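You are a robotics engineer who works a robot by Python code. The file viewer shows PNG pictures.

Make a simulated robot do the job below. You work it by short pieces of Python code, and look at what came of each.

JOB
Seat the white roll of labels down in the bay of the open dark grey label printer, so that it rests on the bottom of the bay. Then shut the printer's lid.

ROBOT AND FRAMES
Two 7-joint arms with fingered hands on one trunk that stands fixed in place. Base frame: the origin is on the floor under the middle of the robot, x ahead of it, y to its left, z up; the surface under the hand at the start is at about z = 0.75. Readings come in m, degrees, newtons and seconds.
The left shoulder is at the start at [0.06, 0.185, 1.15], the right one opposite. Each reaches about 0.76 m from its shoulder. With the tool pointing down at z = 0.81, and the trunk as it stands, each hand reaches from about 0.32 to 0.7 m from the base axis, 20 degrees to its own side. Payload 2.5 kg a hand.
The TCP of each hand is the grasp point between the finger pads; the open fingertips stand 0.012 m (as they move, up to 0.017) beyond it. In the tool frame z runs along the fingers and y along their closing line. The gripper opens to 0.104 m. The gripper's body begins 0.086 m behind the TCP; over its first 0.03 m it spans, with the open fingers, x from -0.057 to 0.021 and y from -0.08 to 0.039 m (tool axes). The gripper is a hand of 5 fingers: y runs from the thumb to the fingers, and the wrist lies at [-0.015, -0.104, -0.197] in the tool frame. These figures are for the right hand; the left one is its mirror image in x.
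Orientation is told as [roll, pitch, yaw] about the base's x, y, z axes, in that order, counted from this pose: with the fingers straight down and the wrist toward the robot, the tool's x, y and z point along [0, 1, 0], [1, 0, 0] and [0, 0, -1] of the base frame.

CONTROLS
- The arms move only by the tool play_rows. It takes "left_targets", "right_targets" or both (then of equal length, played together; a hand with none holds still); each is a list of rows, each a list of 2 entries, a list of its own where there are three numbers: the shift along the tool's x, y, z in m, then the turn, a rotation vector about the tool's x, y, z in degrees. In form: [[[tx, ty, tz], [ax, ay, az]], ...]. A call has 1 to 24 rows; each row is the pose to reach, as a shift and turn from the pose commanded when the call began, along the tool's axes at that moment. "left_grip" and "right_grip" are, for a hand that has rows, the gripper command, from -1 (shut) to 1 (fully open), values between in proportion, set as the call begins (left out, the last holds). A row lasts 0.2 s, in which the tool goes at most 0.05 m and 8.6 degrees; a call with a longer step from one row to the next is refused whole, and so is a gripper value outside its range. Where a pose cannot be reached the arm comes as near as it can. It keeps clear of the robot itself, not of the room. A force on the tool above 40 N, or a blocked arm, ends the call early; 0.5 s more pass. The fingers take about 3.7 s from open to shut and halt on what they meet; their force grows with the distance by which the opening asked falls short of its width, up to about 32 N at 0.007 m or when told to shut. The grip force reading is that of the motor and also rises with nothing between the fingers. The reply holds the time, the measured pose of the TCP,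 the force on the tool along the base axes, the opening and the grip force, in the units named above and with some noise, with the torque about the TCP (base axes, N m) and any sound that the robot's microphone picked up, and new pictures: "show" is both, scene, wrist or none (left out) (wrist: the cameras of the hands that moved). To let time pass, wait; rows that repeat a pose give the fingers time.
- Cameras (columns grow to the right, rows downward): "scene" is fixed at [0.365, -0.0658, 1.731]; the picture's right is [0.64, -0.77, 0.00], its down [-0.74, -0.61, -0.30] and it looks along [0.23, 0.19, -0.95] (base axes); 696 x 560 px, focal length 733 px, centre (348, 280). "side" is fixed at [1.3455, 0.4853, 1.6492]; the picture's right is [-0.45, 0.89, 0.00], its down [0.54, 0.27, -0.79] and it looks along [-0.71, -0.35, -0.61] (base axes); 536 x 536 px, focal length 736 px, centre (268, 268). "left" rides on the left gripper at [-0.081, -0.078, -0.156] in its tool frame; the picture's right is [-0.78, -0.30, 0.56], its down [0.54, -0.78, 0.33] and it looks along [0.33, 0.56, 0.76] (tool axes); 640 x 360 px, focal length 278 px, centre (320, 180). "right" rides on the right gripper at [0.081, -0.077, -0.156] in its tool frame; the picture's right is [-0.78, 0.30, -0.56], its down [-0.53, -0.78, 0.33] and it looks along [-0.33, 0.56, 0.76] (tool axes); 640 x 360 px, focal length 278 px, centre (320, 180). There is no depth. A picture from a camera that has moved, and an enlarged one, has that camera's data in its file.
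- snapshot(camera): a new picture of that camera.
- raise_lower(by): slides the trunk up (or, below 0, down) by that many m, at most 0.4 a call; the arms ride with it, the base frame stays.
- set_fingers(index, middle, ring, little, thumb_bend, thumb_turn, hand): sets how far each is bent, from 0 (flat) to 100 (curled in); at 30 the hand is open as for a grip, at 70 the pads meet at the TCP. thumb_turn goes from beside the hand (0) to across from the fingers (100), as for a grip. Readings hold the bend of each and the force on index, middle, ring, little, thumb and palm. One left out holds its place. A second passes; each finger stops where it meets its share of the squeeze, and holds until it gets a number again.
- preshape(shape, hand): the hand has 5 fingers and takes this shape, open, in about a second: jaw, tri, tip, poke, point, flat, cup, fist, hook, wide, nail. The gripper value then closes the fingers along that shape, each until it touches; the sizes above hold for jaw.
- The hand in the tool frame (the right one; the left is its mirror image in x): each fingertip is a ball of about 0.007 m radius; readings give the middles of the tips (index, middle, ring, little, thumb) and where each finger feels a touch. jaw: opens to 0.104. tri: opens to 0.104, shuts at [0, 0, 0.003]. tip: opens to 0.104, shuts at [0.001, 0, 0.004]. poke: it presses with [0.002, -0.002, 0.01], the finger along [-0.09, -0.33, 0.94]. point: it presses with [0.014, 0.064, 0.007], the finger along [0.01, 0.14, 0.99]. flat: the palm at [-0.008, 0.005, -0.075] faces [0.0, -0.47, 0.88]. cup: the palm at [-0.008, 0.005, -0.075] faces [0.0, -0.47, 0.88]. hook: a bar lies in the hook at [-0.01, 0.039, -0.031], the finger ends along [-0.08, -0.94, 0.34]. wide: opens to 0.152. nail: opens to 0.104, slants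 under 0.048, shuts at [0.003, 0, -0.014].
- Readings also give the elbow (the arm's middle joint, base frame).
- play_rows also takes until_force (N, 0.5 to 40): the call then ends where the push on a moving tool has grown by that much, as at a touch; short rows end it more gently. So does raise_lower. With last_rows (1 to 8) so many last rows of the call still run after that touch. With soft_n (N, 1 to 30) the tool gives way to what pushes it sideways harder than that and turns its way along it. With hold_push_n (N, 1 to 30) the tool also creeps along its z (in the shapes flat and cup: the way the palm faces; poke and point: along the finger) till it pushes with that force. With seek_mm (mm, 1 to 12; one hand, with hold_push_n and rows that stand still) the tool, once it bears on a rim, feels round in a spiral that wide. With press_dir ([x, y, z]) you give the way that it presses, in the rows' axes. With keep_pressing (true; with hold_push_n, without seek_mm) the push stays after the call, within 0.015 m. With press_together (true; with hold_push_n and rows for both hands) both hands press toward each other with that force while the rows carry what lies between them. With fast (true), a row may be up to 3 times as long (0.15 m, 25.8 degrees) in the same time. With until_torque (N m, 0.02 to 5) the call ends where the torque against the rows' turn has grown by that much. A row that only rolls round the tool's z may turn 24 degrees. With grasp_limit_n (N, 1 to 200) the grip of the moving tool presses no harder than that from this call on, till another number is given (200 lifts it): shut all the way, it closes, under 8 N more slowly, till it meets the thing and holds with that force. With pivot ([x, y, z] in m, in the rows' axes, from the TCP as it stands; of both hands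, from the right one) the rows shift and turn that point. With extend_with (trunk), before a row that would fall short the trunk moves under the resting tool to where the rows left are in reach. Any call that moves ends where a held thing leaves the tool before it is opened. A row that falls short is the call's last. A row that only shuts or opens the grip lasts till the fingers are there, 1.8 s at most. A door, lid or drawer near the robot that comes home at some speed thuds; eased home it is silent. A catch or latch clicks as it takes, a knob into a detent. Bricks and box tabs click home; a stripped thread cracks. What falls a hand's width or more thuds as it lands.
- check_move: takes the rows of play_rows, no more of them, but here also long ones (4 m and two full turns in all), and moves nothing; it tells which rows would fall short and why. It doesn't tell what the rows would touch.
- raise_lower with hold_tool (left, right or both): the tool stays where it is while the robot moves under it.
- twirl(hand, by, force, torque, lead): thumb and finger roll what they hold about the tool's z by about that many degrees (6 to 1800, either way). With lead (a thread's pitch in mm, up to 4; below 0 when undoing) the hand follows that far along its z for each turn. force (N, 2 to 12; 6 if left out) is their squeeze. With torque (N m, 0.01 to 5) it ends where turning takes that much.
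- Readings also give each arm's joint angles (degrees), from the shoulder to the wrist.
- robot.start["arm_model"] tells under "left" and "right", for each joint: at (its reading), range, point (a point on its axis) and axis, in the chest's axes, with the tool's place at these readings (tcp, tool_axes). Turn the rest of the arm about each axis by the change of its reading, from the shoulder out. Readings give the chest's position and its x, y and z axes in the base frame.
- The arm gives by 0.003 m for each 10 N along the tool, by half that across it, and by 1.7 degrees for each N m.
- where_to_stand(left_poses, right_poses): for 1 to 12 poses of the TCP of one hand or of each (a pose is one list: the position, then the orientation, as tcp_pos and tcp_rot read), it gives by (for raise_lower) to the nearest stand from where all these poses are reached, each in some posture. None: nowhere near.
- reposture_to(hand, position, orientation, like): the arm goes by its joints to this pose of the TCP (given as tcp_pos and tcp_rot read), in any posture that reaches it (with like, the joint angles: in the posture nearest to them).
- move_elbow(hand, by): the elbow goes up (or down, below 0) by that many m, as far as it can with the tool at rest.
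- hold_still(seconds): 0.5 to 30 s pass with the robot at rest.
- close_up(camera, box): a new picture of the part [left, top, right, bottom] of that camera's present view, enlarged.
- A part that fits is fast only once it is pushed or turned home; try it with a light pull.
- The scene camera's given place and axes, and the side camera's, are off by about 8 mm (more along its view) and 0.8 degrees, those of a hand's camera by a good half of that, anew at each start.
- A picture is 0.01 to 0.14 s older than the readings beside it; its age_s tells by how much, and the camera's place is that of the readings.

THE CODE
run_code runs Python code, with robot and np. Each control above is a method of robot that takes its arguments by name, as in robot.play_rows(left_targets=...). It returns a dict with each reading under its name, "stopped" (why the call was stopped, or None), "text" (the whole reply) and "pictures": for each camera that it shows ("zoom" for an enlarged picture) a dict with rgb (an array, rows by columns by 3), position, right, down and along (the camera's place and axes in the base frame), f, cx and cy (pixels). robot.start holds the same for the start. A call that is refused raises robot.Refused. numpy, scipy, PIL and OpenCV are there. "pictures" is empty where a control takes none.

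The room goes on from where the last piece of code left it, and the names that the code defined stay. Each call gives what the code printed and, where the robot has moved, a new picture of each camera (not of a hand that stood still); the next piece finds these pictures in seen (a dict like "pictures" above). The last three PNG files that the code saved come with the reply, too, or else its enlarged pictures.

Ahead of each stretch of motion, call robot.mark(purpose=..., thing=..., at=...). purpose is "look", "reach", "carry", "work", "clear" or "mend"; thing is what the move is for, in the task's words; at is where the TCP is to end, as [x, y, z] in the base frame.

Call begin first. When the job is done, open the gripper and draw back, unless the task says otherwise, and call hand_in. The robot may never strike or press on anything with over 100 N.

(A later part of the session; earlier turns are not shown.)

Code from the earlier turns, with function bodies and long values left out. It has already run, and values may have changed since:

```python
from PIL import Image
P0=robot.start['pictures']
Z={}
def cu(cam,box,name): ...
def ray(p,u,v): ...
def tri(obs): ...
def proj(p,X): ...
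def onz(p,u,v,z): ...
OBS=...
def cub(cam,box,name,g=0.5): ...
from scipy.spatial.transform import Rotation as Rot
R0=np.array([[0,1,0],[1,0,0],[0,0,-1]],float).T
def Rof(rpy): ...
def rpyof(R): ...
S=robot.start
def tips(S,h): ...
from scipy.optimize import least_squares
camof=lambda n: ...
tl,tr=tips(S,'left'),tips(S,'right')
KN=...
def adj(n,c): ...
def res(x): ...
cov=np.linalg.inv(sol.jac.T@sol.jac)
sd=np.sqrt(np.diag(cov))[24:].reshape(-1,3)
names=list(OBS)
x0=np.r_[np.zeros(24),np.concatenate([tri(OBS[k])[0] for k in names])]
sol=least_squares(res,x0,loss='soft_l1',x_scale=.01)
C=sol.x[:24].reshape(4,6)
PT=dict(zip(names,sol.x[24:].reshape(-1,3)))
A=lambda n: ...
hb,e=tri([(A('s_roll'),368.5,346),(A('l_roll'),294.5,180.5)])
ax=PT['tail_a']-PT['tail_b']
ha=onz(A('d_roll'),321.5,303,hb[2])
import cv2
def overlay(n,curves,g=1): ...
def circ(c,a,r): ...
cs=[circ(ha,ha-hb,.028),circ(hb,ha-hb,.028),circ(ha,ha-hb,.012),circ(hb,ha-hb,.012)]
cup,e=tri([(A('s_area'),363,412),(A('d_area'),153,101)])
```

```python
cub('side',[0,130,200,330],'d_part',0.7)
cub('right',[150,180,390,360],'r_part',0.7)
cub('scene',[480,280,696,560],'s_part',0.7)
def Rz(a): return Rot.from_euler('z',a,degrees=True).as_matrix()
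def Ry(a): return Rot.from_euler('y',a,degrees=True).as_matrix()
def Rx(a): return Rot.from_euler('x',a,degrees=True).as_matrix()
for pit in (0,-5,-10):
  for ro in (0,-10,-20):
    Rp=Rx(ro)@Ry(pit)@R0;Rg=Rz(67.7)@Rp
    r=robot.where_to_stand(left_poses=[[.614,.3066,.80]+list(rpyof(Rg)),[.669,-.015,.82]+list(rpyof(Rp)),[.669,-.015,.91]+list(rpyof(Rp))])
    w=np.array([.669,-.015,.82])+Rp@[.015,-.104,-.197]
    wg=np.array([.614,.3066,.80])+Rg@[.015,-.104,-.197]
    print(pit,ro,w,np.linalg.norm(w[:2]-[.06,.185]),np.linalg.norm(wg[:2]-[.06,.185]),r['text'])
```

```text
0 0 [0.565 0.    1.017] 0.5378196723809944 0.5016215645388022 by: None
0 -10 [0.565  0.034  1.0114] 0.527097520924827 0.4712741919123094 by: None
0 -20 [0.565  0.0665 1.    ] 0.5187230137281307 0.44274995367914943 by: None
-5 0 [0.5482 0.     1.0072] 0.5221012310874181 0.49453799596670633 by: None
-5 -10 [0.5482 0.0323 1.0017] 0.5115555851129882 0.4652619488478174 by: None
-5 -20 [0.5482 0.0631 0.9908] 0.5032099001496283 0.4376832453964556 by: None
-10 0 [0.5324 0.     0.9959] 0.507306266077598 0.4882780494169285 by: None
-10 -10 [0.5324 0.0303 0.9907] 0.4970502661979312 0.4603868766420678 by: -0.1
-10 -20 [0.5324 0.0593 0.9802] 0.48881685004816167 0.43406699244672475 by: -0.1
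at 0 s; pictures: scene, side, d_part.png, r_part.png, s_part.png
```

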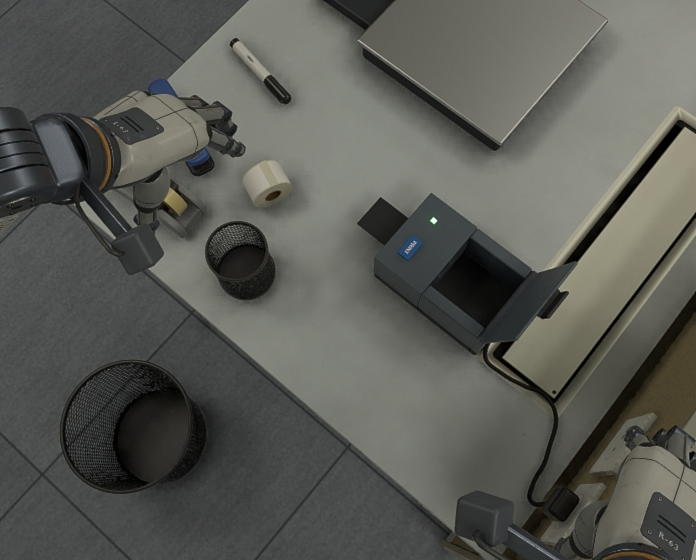

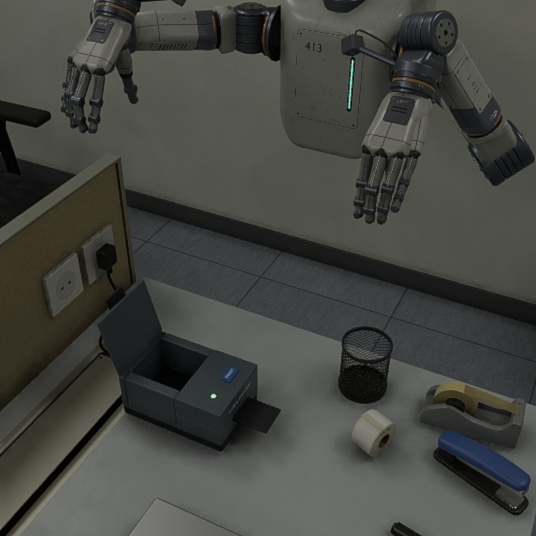

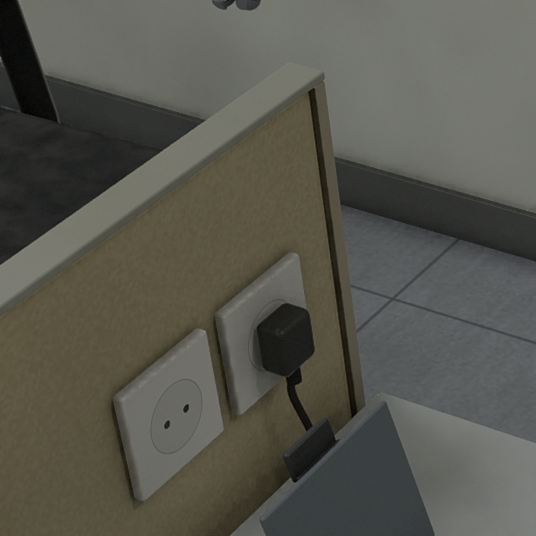

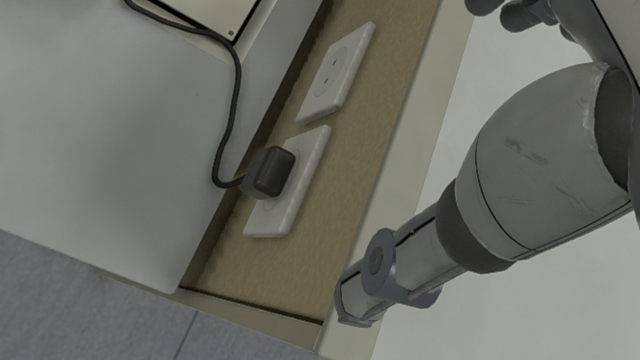

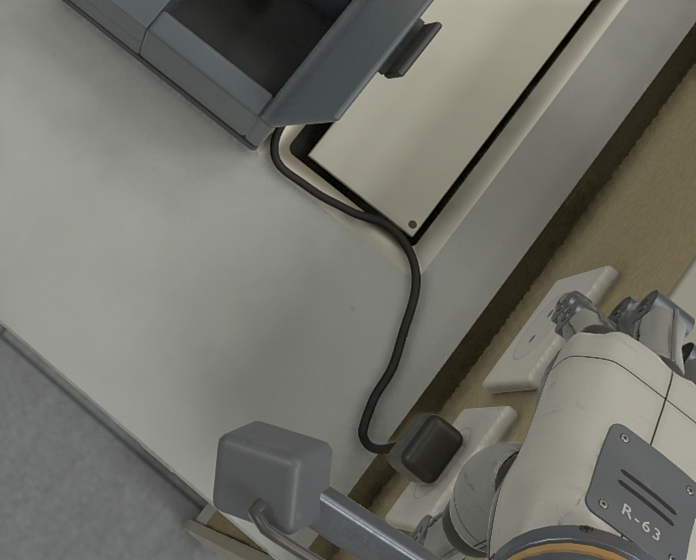

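```python
print('part corner',tri([(A('d_part'),324,73),(A('r_part'),318,352)]))
print('sock',tri([(A('d_part'),113,397),(A('r_part'),372,22),(A('s_part'),612,266)]))
AM=robot.start['arm_model']
def fk(h,q):
    m=AM[h];T=np.eye(4);el=None
    for i in range(7):
        a=np.array(m['axis'][i]);a=a/np.linalg.norm(a);p=np.array(m['point'][i])
        if i==3: el=T[:3,:3]@p+T[:3,3]
        R=Rot.from_rotvec(a*np.radians(q[i]-m['at'][i])).as_matrix()
        M=np.eye(4);M[:3,:3]=R;M[:3,3]=p-R@p;T=T@M
    return T[:3,:3]@m['tcp']+T[:3,3],T[:3,:3]@np.array(m['tool_axes']).T,el
def ik(h,p,R,cz,q0):
    rg=np.array(AM[h]['range']);q0=np.clip(q0,rg[:,0]+.01,rg[:,1]-.01)
    def f(q):
        a,B,_=fk(h,q)
        return np.r_[(a+[0,0,cz]-p)*1000,np.degrees(Rot.from_matrix(B@R.T).as_rotvec())*3,(q-q0)*.01]
    s=least_squares(f,q0,bounds=(rg[:,0],rg[:,1]))
    return s.x,np.linalg.norm(s.fun[:6])
def rows_from(p0,Rc,poses):
    return [[list(map(float,Rc.T@(np.array(p)-p0))),list(map(float,np.degrees(Rot.from_matrix(Rc.T@R).as_rotvec())))] for p,R in poses]
CMD={h:(np.array(S[h+'_tcp_pos']),Rof(S[h+'_tcp_rot'])) for h in('left','right')}
for pit,ro in [(-5,-20),(-8,-15),(-10,-10),(-10,-20),(-12,-20),(-15,-15),(-15,-25),(-20,-15)]:
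    Rp=Rx(ro)@Ry(pit)@R0;Rg=Rz(67.7)@Rp
    ps=[([.614,.3066,.9],Rg),([.614,.3066,.80],Rg),([.614,.3066,.9],Rg),([.669,-.005,.91],Rp),([.669,-.01,.815],Rp)]
    r=robot.check_move(left_targets=rows_from(*CMD['left'],ps))
    print(pit,ro,r['text'])
for dz in (0,-.04,-.08,-.12):
    print(dz,ik('right',*CMD['right'],1.149+dz,np.array(S['right_joint angles'])))
```

```text
part corner (array([ 0.4119, -0.2689,  1.0107]), [0.1, 0.1])
sock (array([ 0.6526, -0.2668,  0.9024]), [3.1, 1.5, 1.6])
-5 -20 every row is in reach
left fingertips at the last pose, as now bent (base frame): [[0.727, -0.014, 0.82], [0.728, 0.001, 0.813], [0.728, 0.019, 0.811], [0.724, 0.039, 0.823], [0.61, -0.012, 0.809]]
-8 -15 every row is in reach
left fingertips at the last pose, as now bent (base frame): [[0.727, -0.014, 0.822], [0.728, 0.002, 0.817], [0.728, 0.02, 0.816], [0.722, 0.039, 0.83], [0.611, -0.012, 0.806]]
-10 -10 every row is in reach
left fingertips at the last pose, as now bent (base frame): [[0.726, -0.014, 0.824], [0.728, 0.002, 0.82], [0.728, 0.02, 0.821], [0.721, 0.038, 0.836], [0.611, -0.012, 0.803]]
-10 -20 every row is in reach
left fingertips at the last pose, as now bent (base frame): [[0.726, -0.013, 0.824], [0.728, 0.003, 0.818], [0.728, 0.02, 0.816], [0.721, 0.041, 0.828], [0.611, -0.014, 0.804]]
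-12 -20 every row is in reach
left fingertips at the last pose, as now bent (base frame): [[0.726, -0.012, 0.826], [0.727, 0.004, 0.82], [0.727, 0.021, 0.818], [0.72, 0.041, 0.829], [0.611, -0.015, 0.802]]
-15 -15 every row is in reach
left fingertips at the last pose, as now bent (base frame): [[0.726, -0.012, 0.829], [0.727, 0.004, 0.824], [0.727, 0.022, 0.823], [0.719, 0.041, 0.836], [0.612, -0.014, 0.799]]
-15 -25 every row is in reach
left fingertips at the last pose, as now bent (base frame): [[0.726, -0.01, 0.829], [0.727, 0.005, 0.821], [0.727, 0.022, 0.818], [0.719, 0.043, 0.827], [0.612, -0.017, 0.8]]
-20 -15 every row is in reach
left fingertips at the last pose, as now bent (base frame): [[0.724, -0.011, 0.834], [0.726, 0.005, 0.829], [0.725, 0.023, 0.828], [0.716, 0.042, 0.84], [0.614, -0.015, 0.794]]
0 (array([  92.8477,   48.4929,  -51.7454,   98.2281, -110.5489,  103.4776, -140.2829]), np.float64(3.3146172065052464e-05))
-0.04 (array([  99.287 ,   44.6668,  -51.4887,   91.4016, -109.7868,  107.6342, -143.0581]), np.float64(0.0007486305194985795))
-0.08 (array([ 105.979 ,   40.4604,  -51.8363,   83.1272, -109.8628,  110.9678, -146.4899]), np.float64(0.0016297968499603317))
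-0.12 (array([ 112.9781,   35.7616,  -52.7794,   73.074 , -110.747 ,  113.3259, -150.849 ]), np.float64(0.002856660209585793))
at 0 s; pictures: scene, side
```

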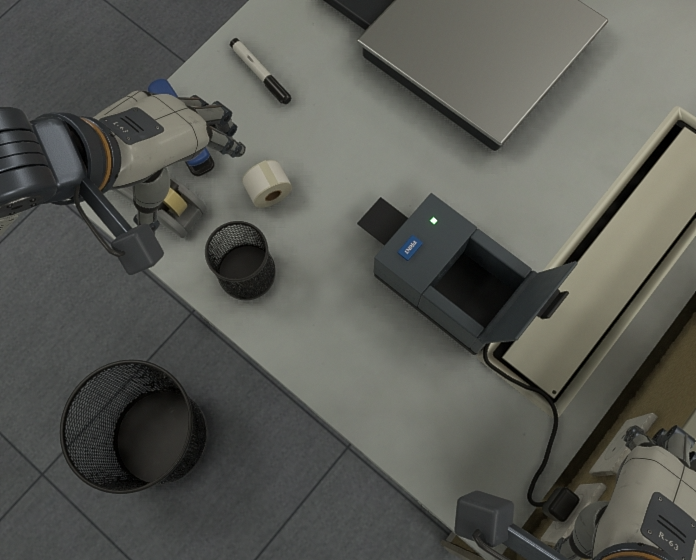

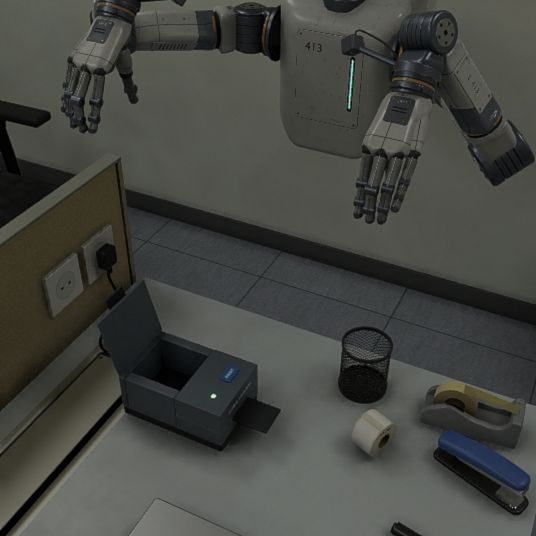

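```python
def toolcam(n,h,St=S):
    p=A(n);R=Rof(St[h+'_tcp_rot']);t=np.array(St[h+'_tcp_pos']);M=np.diag([-1,1,1.]) if h=='right' else np.eye(3)
    p['position']=M@R.T@(p['position']-t)
    for a in('right','down','along'):p[a]=M@R.T@p[a]
    return p
sl,dl,dr,sr,rh,lh=toolcam('s_lh','left'),toolcam('d_lh','left'),toolcam('d_rh','right'),toolcam('s_rh','right'),toolcam('r_h','right'),toolcam('l_h','left')
print('idx PIP cap',tri([(sl,491,216),(dr,272,317),(sr,293,232)]))
print('idx DIP cap',tri([(sl,525,231),(dr,257,417),(sr,279,205)]))
print('mid PIP cap',tri([(sl,485,106),(dr,161,312),(sr,532,206)]))
print('mid DIP cap',tri([(sl,508,155),(dr,170,421),(sr,454,216)]))
print('mid PIP',tri([(dl,189,303),(dr,136,306)]),'MCP',tri([(dl,246,85),(dr,182,120)]))
print('ring PIP',tri([(dl,284,295),(dr,93,267)]))
print('thumb IP cap',tri([(sl,212,512),(dr,480,240),(rh,286,284)]))
```

```text
idx PIP cap (array([-0.0161,  0.0429, -0.0361]), [0.9, 0.4, 0.6])
idx DIP cap (array([-0.0139,  0.0519, -0.0119]), [0.9, 0.3, 0.7])
mid PIP cap (array([ 0.0028,  0.0623, -0.0414]), [1.0, 0.5, 0.7])
mid DIP cap (array([ 0.0036,  0.0647, -0.0125]), [1.0, 0.4, 0.7])
mid PIP (array([ 0.0107,  0.0629, -0.0416]), [0.4, 0.4]) MCP (array([ 0.01  ,  0.0354, -0.0813]), [0.3, 0.3])
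ring PIP (array([ 0.0297,  0.0552, -0.045 ]), [0.7, 0.7])
thumb IP cap (array([-0.0106, -0.0532, -0.0186]), [0.2, 0.1, 0.2])
at 0 s; pictures: none, as the robot has not moved
```

```python
robot.mark(purpose='reach',thing='white roll of labels',at=[.614,.307,.804])
r=robot.preshape(shape='tip',hand='left')
r=robot.raise_lower(by=-0.08);print(r['text']);S1=r
cub('side',[325,150,435,270],'d_lh2',0.7)
cub('scene',[130,100,280,250],'s_lh2',0.7)
cub('left',[200,120,440,360],'l_h2',0.7)
```

```text
time_s: 2.5
left_tcp_pos: [0.4776, 0.2322, 1.0276]
left_tcp_rot: [0.0, 0.1, -0.2]
left_ft_force: [0.5, -0.3, 1.0]
left_torque: [-0.02, 0.04, 0.0]
left_gripper_width: 0.1041
left_gripper_force: 0.1
left_shape: tip
left_bend: [30.0, 93.0, 95.0, 96.0, 30.0, 97.0]
left_finger forces: [0.0, 0.0, 0.0, 0.0, 0.0, 0.1]
left_fingertips: [[0.0003, 0.0584, 0.0018], [0.0087, -0.0047, -0.0476], [0.025, -0.0068, -0.0539], [0.0369, -0.0076, -0.062], [0.0003, -0.0602, 0.0015]]
left_joint angles: [70.9, 42.3, -25.4, 104.7, 54.8, -114.2, 31.6]
left_elbow: [0.2588, 0.3598, 1.0218]
right_tcp_pos: [0.4864, -0.2116, 1.062]
right_tcp_rot: [0.0, 0.0, 0.1]
right_ft_force: [-0.3, -0.4, 0.4]
right_torque: [0.03, 0.0, -0.02]
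right_gripper_width: 0.1037
right_gripper_force: 0.2
right_shape: jaw
right_bend: [30.0, 30.0, 30.0, 30.0, 30.0, 97.0]
right_finger forces: [0.0, 0.0, 0.0, 0.0, 0.0, 0.0]
right_fingertips: [[0.0059, 0.0579, 0.0028], [-0.0122, 0.059, 0.0041], [-0.0284, 0.0592, -0.0007], [-0.0432, 0.0574, -0.0192], [-0.0002, -0.0591, 0.0018]]
right_joint angles: [92.6, 48.4, -51.7, 98.6, -110.7, 103.6, -139.8]
right_elbow: [0.2517, -0.3779, 1.0922]
trunk travel left (down, up): [-0.465, 0.475]
chest position: [0.0001, -0.0001, 1.07]
chest axes: [[1.0, 0.0, 0.0001], [0.0, 1.0, 0.0], [-0.0001, 0.0, 1.0]]
at 2 s; pictures: scene, right, left, side, d_lh2.png, s_lh2.png, l_h2.png
```

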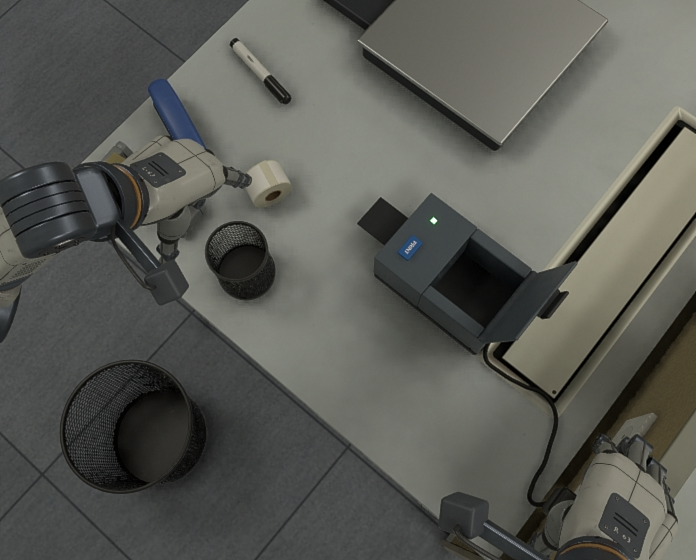

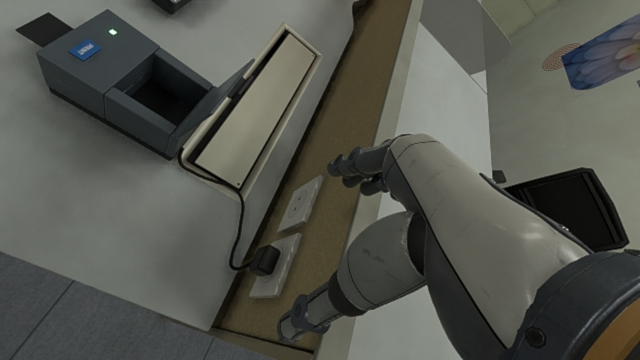

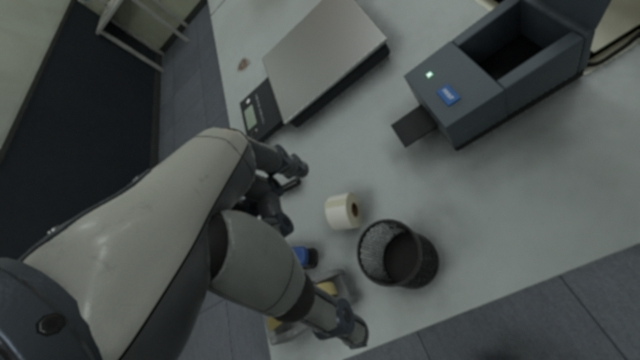

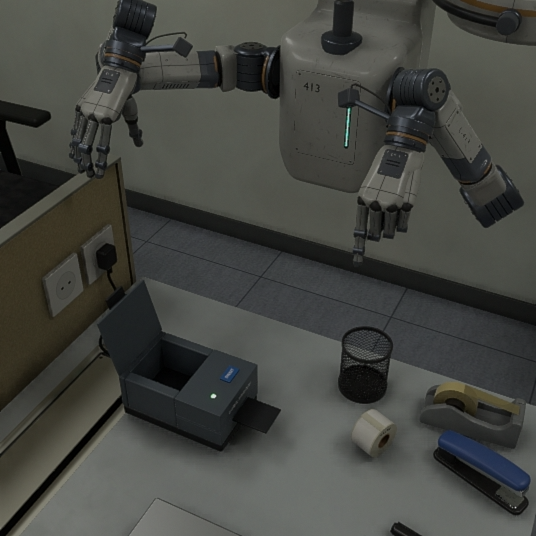

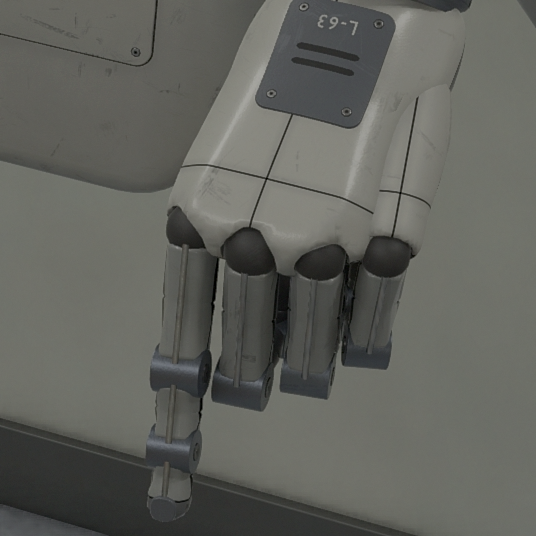

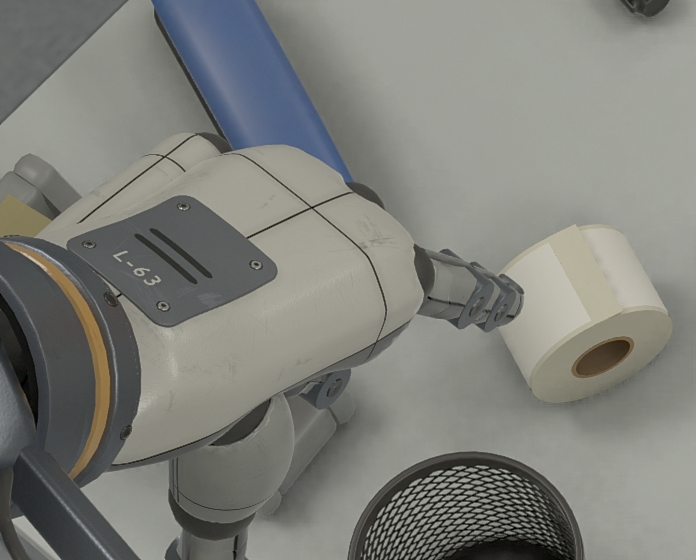

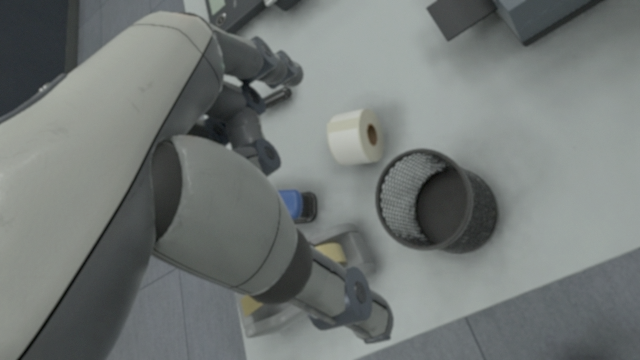

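```python
from scipy.spatial.transform import Slerp
CMD['left']=(np.array(S1['left_tcp_pos']),Rof(S1['left_tcp_rot']))
for pit,ro in [(-3,-15),(-5,-10),(-5,-15),(-6,-15)]:
    Rp=Rx(ro)@Ry(pit)@R0;Rg=Rz(67.7)@Rp
    ps=[([.614,.3066,.87],Rg),([.614,.3066,.803],Rg),([.614,.3066,.91],Rg),([.671,-.005,.91],Rp),([.671,-.012,.82],Rp)]
    r=robot.check_move(left_targets=rows_from(*CMD['left'],ps))
    print(pit,ro,r['text'].split('\n')[0])
    q=np.array(S1['left_joint angles'])
    for p,R in ps:
        q,e=ik('left',np.array(p),R,1.07,q);print('   ',q.round(0),round(e,2),fk('left',q)[2]+[0,0,1.07])
```

```text
-3 -15 every row is in reach
    [ 61.  29. -38.  72.  11. -96.  86.] 0.0 [0.2786 0.3059 0.9657]
    [ 54.  28. -40.  68.   9. -87.  90.] 0.0 [0.2663 0.3023 0.9398]
    [  66.   29.  -38.   72.   12. -100.   83.] 0.0 [0.2872 0.3049 0.9846]
    [ 77.  -3. -38.  39.  32. -67.  32.] 0.01 [0.3257 0.1607 1.0243]
    [ 69.  -4. -40.  34.  29. -55.  32.] 0.0 [0.3159 0.1521 0.9881]
-5 -10 every row is in reach
    [ 64.  27. -43.  66.  11. -98.  84.] 0.0 [0.2889 0.2956 0.9769]
    [ 58.  26. -44.  63.   9. -90.  89.] 0.0 [0.2782 0.2915 0.9504]
    [  69.   27.  -42.   66.   12. -101.   81.] 0.0 [0.2962 0.2947 0.9961]
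    [ 77.  -3. -43.  41.  29. -67.  35.] 0.01 [0.3257 0.1581 1.0257]
    [ 69.  -5. -46.  36.  26. -56.  37.] 0.0 [0.3157 0.1495 0.9886]
-5 -15 every row is in reach
    [ 60.  29. -39.  72.  10. -96.  87.] 0.0 [0.2783 0.305  0.964 ]
    [ 54.  28. -41.  69.   7. -88.  92.] 0.0 [0.2661 0.3012 0.9384]
    [  65.   29.  -39.   72.   11. -100.   84.] 0.0 [0.2868 0.3042 0.9827]
    [ 75.  -1. -40.  44.  31. -66.  35.] 0.01 [0.3246 0.1681 1.0153]
    [ 67.  -2. -42.  39.  28. -54.  36.] 0.0 [0.3136 0.1599 0.9786]
-6 -15 every row is in reach
    [ 60.  29. -40.  73.   9. -96.  88.] 0.0 [0.2782 0.3045 0.9632]
    [ 54.  28. -42.  69.   6. -88.  93.] 0.0 [0.266  0.3005 0.9377]
    [  65.   29.  -39.   73.   10. -100.   85.] 0.0 [0.2867 0.3038 0.9818]
    [ 74.  -0. -41.  46.  31. -66.  37.] 0.01 [0.3239 0.1715 1.0113]
    [ 66.  -2. -43.  41.  27. -54.  37.] 0.0 [0.3124 0.1634 0.9746]
at 2 s; pictures: scene, side
```

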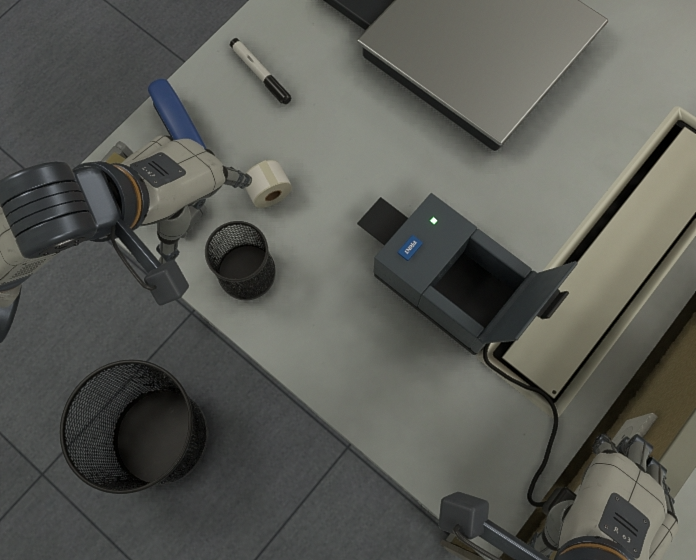

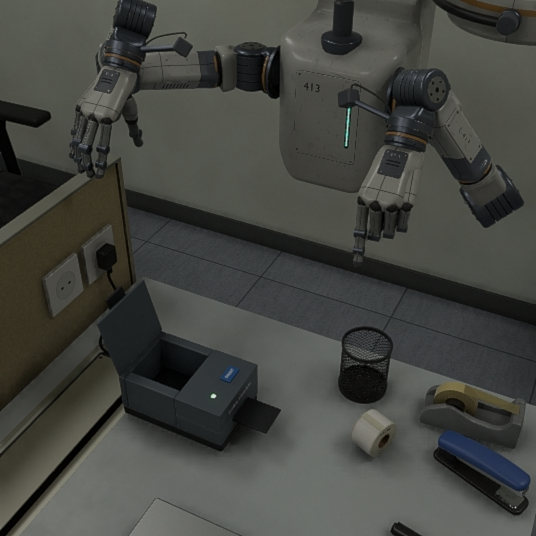

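```python
from scipy.interpolate import CubicSpline
def path(h,wps,ds=.035,da=7.,ease=True,n=None):
    """smooth path through waypoints [(p,R)], returned as poses"""
    ps=[CMD[h][0]]+[np.array(p,float) for p,_ in wps];Rs=[CMD[h][1]]+[R for _,R in wps]
    c=[max(np.linalg.norm(ps[i+1]-ps[i])/ds,np.degrees(Rot.from_matrix(Rs[i].T@Rs[i+1]).magnitude())/da,1e-3) for i in range(len(wps))]
    t=np.r_[0,np.cumsum(c)];N=n or int(np.ceil(t[-1]))+(1 if ease else 0)
    w=np.ones(N)
    if ease and N>2:w[0]=w[-1]=.5
    s=np.minimum(np.cumsum(w)/w.sum()*t[-1],t[-1]);sl=Slerp(t,Rot.from_matrix(Rs));ps=np.array(ps)
    return [(np.array([np.interp(x,t,ps[:,k]) for k in range(3)]),sl(x).as_matrix()) for x in s]
def brief(r,h='left'):
    print('stopped',r['stopped'],{k[len(h)+1:]:v for k,v in r.items() if k.startswith(h+'_')},r.get('chest position'))
    ex=[l for l in r['text'].split('\n') if not l.startswith(('left_','right_','chest','trunk'))];print(ex)
def play(h,poses,**kw):
    r=robot.play_rows(**{h+'_targets':rows_from(*CMD[h],poses)},**kw)
    CMD[h]=(np.array(r[h+'_tcp_pos']),Rof(r[h+'_tcp_rot'])) if r['stopped'] else (np.array(poses[-1][0]),poses[-1][1])
    brief(r,h);print('cmd',CMD[h][0],rpyof(CMD[h][1]));return r
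Rp=Rx(-15)@Ry(-5)@R0;Rg=Rz(67.7)@Rp
rc=(ha+hb)/2
G=rc+[0,0,.0195]-Rg[:,2]*.005;print(G)
p0,Rs=CMD['left'];pre=G+[0,0,.04];ctl=G+[0,0,.15]
N=13;w=np.ones(N);w[0]=w[-1]=.5;s=np.cumsum(w)/w.sum();slp=Slerp([0,1],Rot.from_matrix([Rs,Rg]))
poses=[((1-x)**2*p0+2*x*(1-x)*ctl+x*x*pre,slp(min(1,x/.875)).as_matrix()) for x in s]
robot.mark(purpose='reach',thing='white roll of labels',at=list(map(float,G)))
S2=play('left',poses,left_grip=.3)
cub('side',[325,365,425,465],'d_g',0.7)
cub('left',[240,130,440,330],'l_g',0.8)
```

```text
[0.6127 0.3067 0.8046]
stopped None {'tcp_pos': [0.6123, 0.307, 0.8448], 'tcp_rot': [-15.0, -4.9, 69.3], 'ft_force': [-0.1, -0.3, 0.0], 'torque': [0.01, -0.01, -0.03], 'gripper_width': 0.0679, 'gripper_force': 0.0, 'shape': 'tip', 'bend': [44.0, 93.0, 95.0, 96.0, 43.0, 100.0], 'finger forces': [0.0, 0.0, 0.1, 0.0, 0.0, 0.0], 'fingertips': [[-0.0002, 0.0411, 0.0038], [0.0087, -0.0047, -0.0476], [0.025, -0.0068, -0.0539], [0.0369, -0.0076, -0.062], [-0.0001, -0.0418, 0.0034]], 'joint angles': [59.5, 30.8, -44.1, 71.9, 12.1, -93.1, 91.3], 'elbow': [0.2744, 0.3099, 0.9588]} [-0.0002, 0.0001, 1.0689]
['time_s: 5.5', "left joints allow a turn about the tool's z of: [130.0, -40.0]"]
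cmd [0.6127 0.3067 0.8446] [-15.0547  -4.8292  68.9972]
at 5 s; pictures: scene, left, side, d_g.png, l_g.png
```

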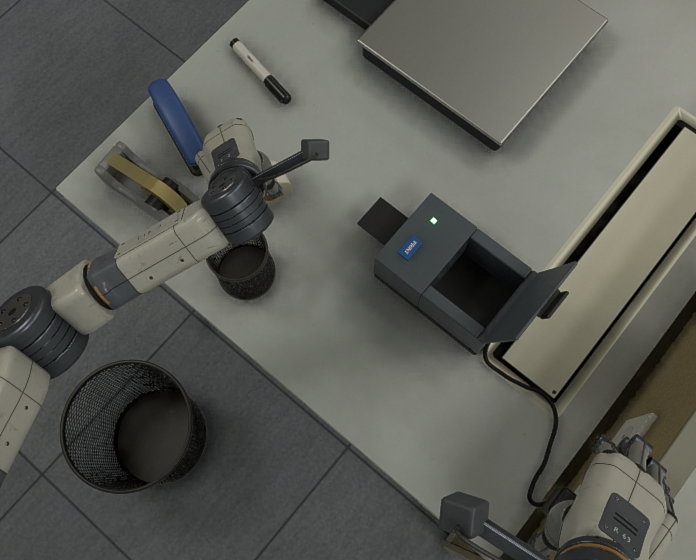

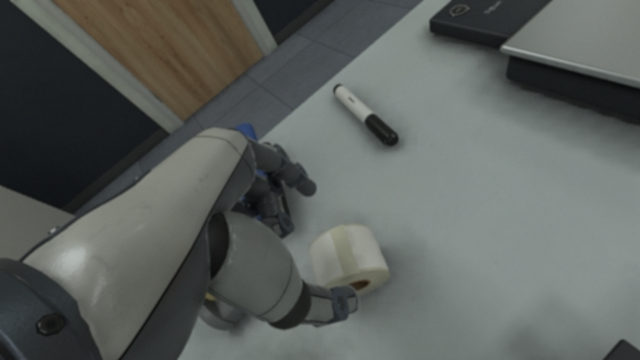

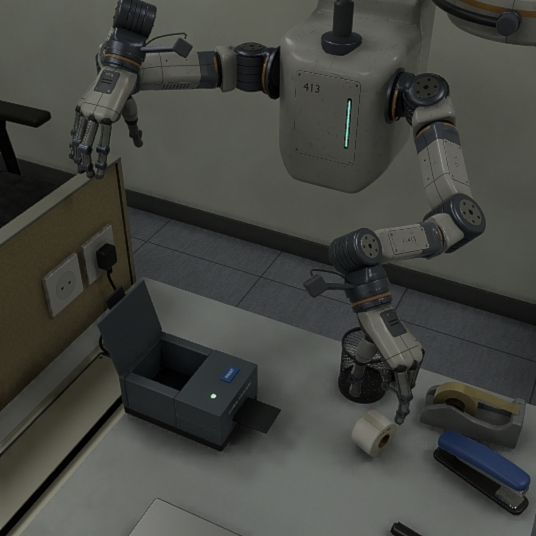

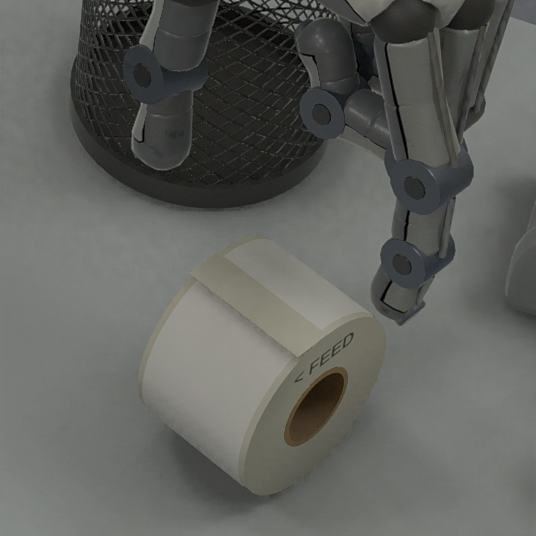

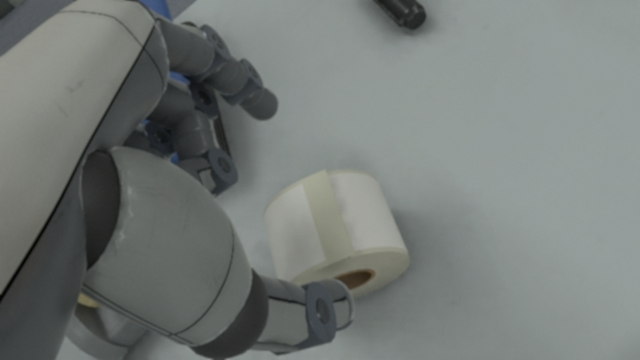

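```python
RS0=Rof(S['left_tcp_rot'])
def AL(n,St):
    p=dict(Z[n]);M=Rof(St['left_tcp_rot'])@RS0.T;k=C[2];R=Rot.from_rotvec(M@k[3:]).as_matrix()
    p['position']=p['position']+M@k[:3]
    for a in('right','down','along'):p[a]=R@p[a]
    return p
t=tips(S2,'left');print(t[[0,4]])
print(proj(A('d_g'),t[[0,4]]),proj(AL('l_g',S2),t[[0,4]]))
print(tri([(A('d_g'),299,355),(AL('l_g',S2),326,169)]),PT['tail_a'])
print(tri([(A('d_g'),190,273),(AL('l_g',S2),354,251)]),PT['tail_b'])
cs=[circ(ha,ha-hb,.03),circ(hb,ha-hb,.03),circ(hb,ha-hb,.0125)]
Image.fromarray(overlay(AL('l_g',S2),cs)).save('o1.png')
```

```text
[[0.628  0.3452 0.8447]
 [0.5986 0.268  0.838 ]]
[[402.9304 290.4177]
 [168.9645 139.7481]] [[260.3968 102.7104]
 [327.1382 301.5118]]
(array([0.6308, 0.3207, 0.809 ]), [0.1, 0.1]) [0.6323 0.3208 0.8095]
(array([0.6164, 0.2842, 0.8095]), [0.8, 0.8]) [0.6174 0.2836 0.8095]
at 5 s; pictures: o1.png
```

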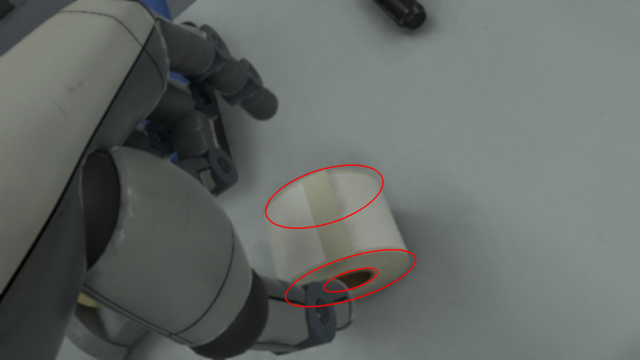

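```python
rc=rc+[-.001,0,-.0003];G=rc+[0,0,.0195]-Rg[:,2]*.005
robot.mark(purpose='reach',thing='white roll of labels',at=list(map(float,G)))
r=play('left',path('left',[(G,Rg)],ds=.014))
if not r['stopped']:
    S3=play('left',[(G,Rg)],left_grip=-1,grasp_limit_n=12)
    cub('side',[325,375,425,475],'d_g2',0.7)
    cub('left',[240,130,440,330],'l_g2',0.8)
```

```text
stopped None {'tcp_pos': [0.6116, 0.3069, 0.8054], 'tcp_rot': [-15.0, -4.9, 69.2], 'ft_force': [-0.3, -0.4, 0.4], 'torque': [0.0, -0.02, -0.01], 'gripper_width': 0.0679, 'gripper_force': 0.1, 'shape': 'tip', 'bend': [44.0, 93.0, 95.0, 96.0, 43.0, 100.0], 'finger forces': [0.0, 0.0, 0.0, 0.1, 0.0, 0.0], 'fingertips': [[-0.0002, 0.0411, 0.0038], [0.0087, -0.0047, -0.0476], [0.025, -0.0068, -0.0539], [0.0369, -0.0076, -0.062], [-0.0001, -0.0418, 0.0034]], 'joint angles': [55.3, 30.0, -44.5, 69.8, 10.1, -88.4, 93.9], 'elbow': [0.264, 0.3054, 0.9428]} [-0.0002, 0.0001, 1.0689]
['time_s: 6.8', "left joints allow a turn about the tool's z of: [80.0, -40.0]"]
cmd [0.6117 0.3067 0.8043] [-15.0547  -4.8292  68.9972]
stopped None {'tcp_pos': [0.6117, 0.3072, 0.8059], 'tcp_rot': [-15.0, -4.9, 69.3], 'ft_force': [0.9, 0.7, 1.0], 'mean force': [-0.06, 0.06, -0.07], 'torque': [0.0, 0.03, 0.02], 'gripper_width': 0.0333, 'gripper_force': 12.5, 'shape': 'tip', 'bend': [58.0, 96.0, 99.0, 99.0, 55.0, 100.0], 'finger forces': [11.9, 0.1, 0.1, 0.0, 11.8, 0.0], 'fingertips': [[-0.0006, 0.0226, 0.0041], [0.009, -0.0031, -0.051], [0.0254, -0.0073, -0.0612], [0.0352, -0.0083, -0.0661], [0.0002, -0.0274, 0.0024]], 'touch': [[-0.001, 0.0188, 0.0036], None, None, None, [-0.0001, -0.0231, 0.0038]], 'joint angles': [55.4, 30.0, -44.5, 69.8, 10.2, -88.4, 93.8], 'elbow': [0.264, 0.3054, 0.9428]} [-0.0002, 0.0001, 1.0689]
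['time_s: 8.9', "left joints allow a turn about the tool's z of: [80.0, -40.0]"]
cmd [0.6117 0.3067 0.8043] [-15.0547  -4.8292  68.9972]
at 9 s; pictures: scene, left, side, d_g2.png, l_g2.png
```

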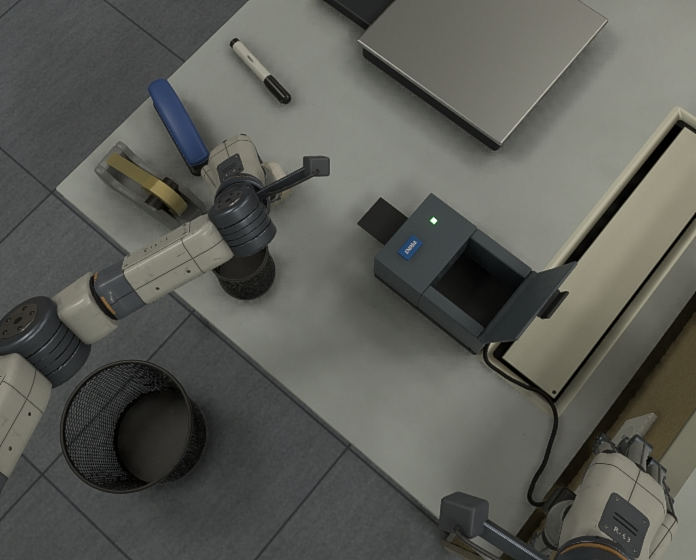

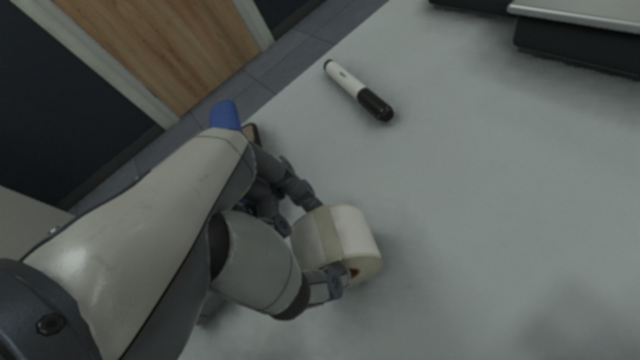

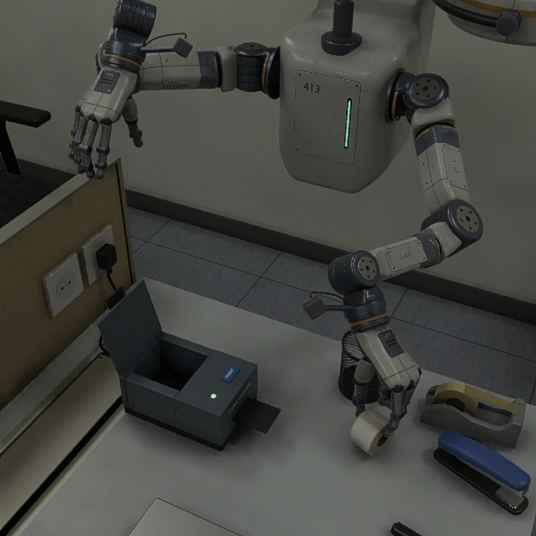

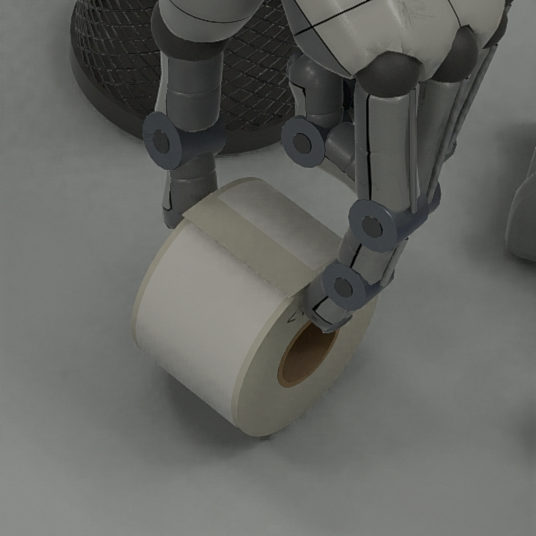

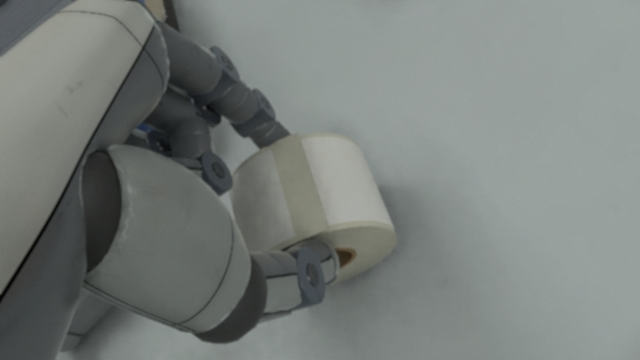

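```python
def onx(p,u,v,x):
    o,d=ray(p,u,v);return o+d*(x-o[0])/d[0]
tc=toolcam('d_g2','left',S3)
KJ={n:onx(tc,u+5,v-2,x) for n,u,v,x in[('pip',372,227,-.013),('dip',344,289,-.009),('tip_',161,141,-.0106),('mdip',302,143,.002)]}
for n,k in KJ.items(): print(n,k,Rp@k)
print('tips',np.array(S3['left_fingertips'])@Rp.T)
H=np.array([.671,-.011,.902])
p0=CMD['left'][0]
cp=np.array([p0,p0+[0,0,.17],H+[0,.03,.10],H])
N=18;w=np.ones(N);w[0]=.35;w[1]=.7;w[-1]=.4;w[-2]=.8;s=np.cumsum(w)/w.sum();slp=Slerp([0,1],Rot.from_matrix([Rg,Rp]))
bez=lambda cp,x:(1-x)**3*cp[0]+3*x*(1-x)**2*cp[1]+3*x*x*(1-x)*cp[2]+x**3*cp[3]
poses=[(bez(cp,x),slp(np.clip((x-.08)/.76,0,1)).as_matrix()) for x in s]
for p,R in poses: print(p,rpyof(R).round(0),'cam',p+R@[-.081,-.078,-.156])
print(robot.check_move(left_targets=rows_from(*CMD['left'],poses))['text'])
```

```text
pip [-0.013   0.0373 -0.0338] [ 0.0342 -0.003   0.0391]
dip [-0.009   0.0312 -0.0083] [ 0.0303 -0.0058  0.013 ]
tip_ [-0.0106 -0.0357 -0.0178] [-0.0371 -0.0064  0.0169]
mdip [ 0.002   0.0012 -0.0341] [-0.0018  0.0108  0.0324]
tips [[ 0.0229 -0.0011 -0.0019]
 [-0.0075  0.0218  0.0465]
 [-0.0126  0.0401  0.0517]
 [-0.014   0.0509  0.0538]
 [-0.0271 -0.001  -0.0047]]
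[0.6118 0.3063 0.8151] [-15.  -5.  69.] cam [0.6139 0.2067 0.9796]
[0.6124 0.3032 0.8355] [-15.  -5.  69.] cam [0.6146 0.2036 1.    ]
[0.6143 0.294  0.8619] [-15.  -5.  65.] cam [0.6093 0.1946 1.0264]
[0.6172 0.2799 0.8851] [-15.  -5.  59.] cam [0.6027 0.1813 1.0496]
[0.6209 0.2615 0.9051] [-15.  -5.  54.] cam [0.5971 0.1648 1.0696]
[0.6253 0.2397 0.922 ] [-15.  -5.  48.] cam [0.5924 0.1457 1.0865]
[0.6302 0.2152 0.9358] [-15.  -5.  43.] cam [0.5885 0.1248 1.1003]
[0.6355 0.1888 0.9464] [-15.  -5.  37.] cam [0.5853 0.1028 1.1109]
[0.6409 0.1612 0.954 ] [-15.  -5.  32.] cam [0.5827 0.0804 1.1185]
[0.6464 0.1332 0.9584] [-15.  -5.  27.] cam [0.5807 0.0583 1.123 ]
[0.6517 0.1056 0.9599] [-15.  -5.  21.] cam [0.5792 0.0373 1.1244]
[0.6567 0.0791 0.9583] [-15.  -5.  16.] cam [0.578  0.0181 1.1228]
[0.6612 0.0545 0.9537] [-15.  -5.  10.] cam [0.577  0.0013 1.1182]
[0.665  0.0325 0.9461] [-15.  -5.   5.] cam [ 0.5761 -0.0124  1.1106]
[0.668  0.014  0.9356] [-15.  -5.   1.] cam [ 0.5767 -0.0258  1.1001]
[ 0.6701 -0.0004  0.9221] [-15.  -5.   1.] cam [ 0.5788 -0.0401  1.0866]
[ 0.6709 -0.0083  0.9092] [-15.  -5.   1.] cam [ 0.5796 -0.0481  1.0737]
[ 0.671 -0.011  0.902] [-15.  -5.   1.] cam [ 0.5797 -0.0508  1.0665]
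every row is in reach
left fingertips at the last pose, as now bent (base frame): [[0.694, -0.012, 0.902], [0.665, 0.012, 0.951], [0.66, 0.03, 0.955], [0.658, 0.041, 0.957], [0.645, -0.012, 0.898]]
at 9 s; pictures: scene, side
```

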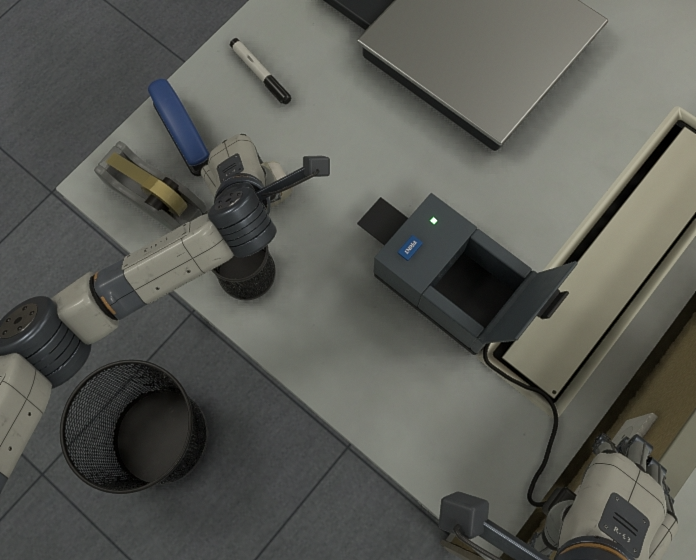

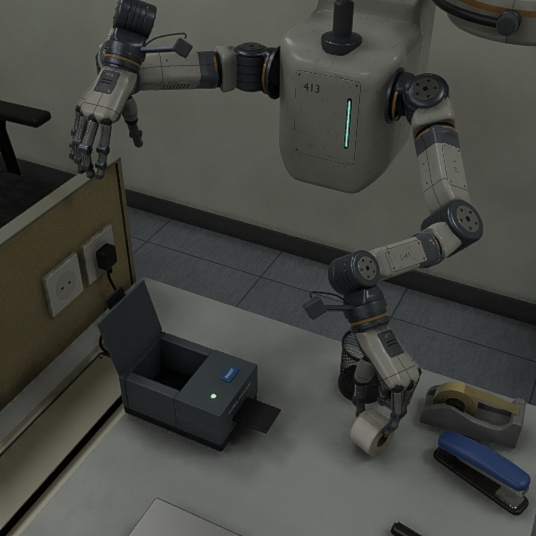

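```python
H=np.array([.6725,-.011,.902]);cp=np.array([p0,p0+[0,0,.17],H+[0,.03,.10],H])
poses=[(bez(cp,x),slp(np.clip((x-.08)/.76,0,1)).as_matrix()) for x in s]
robot.mark(purpose='carry',thing='white roll of labels',at=[.6725,-.012,.825])
S4=play('left',poses)
cub('side',[95,280,235,420],'d_c',0.6)
cub('left',[240,130,520,350],'l_c',0.6)
cub('right',[60,10,280,160],'r_c',0.6)
```

```text
stopped None {'tcp_pos': [0.6735, -0.0111, 0.9043], 'tcp_rot': [-15.1, -5.0, 1.4], 'ft_force': [-1.6, 0.0, -1.0], 'torque': [0.01, -0.02, 0.0], 'gripper_width': 0.0333, 'gripper_force': 12.1, 'shape': 'tip', 'bend': [58.0, 100.0, 100.0, 100.0, 55.0, 100.0], 'finger forces': [11.7, 0.1, 0.1, 0.1, 11.7, 0.0], 'fingertips': [[-0.0006, 0.0226, 0.0041], [0.0094, -0.002, -0.0595], [0.0251, -0.0039, -0.0657], [0.0371, -0.0059, -0.0705], [0.0002, -0.0274, 0.0024]], 'touch': [[-0.0012, 0.0171, 0.0042], None, None, None, [0.0005, -0.0235, 0.0025]], 'joint angles': [76.8, -0.5, -46.6, 41.8, 35.8, -63.2, 37.8], 'elbow': [0.3257, 0.1688, 1.0247]} [-0.0001, 0.0001, 1.0685]
['time_s: 13.0', "left joints allow a turn about the tool's z of: [30.0, -30.0]"]
cmd [ 0.6725 -0.011   0.902 ] [-15.0547  -4.8292   1.2972]
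at 13 s; pictures: scene, left, side, d_c.png, l_c.png, r_c.png
```

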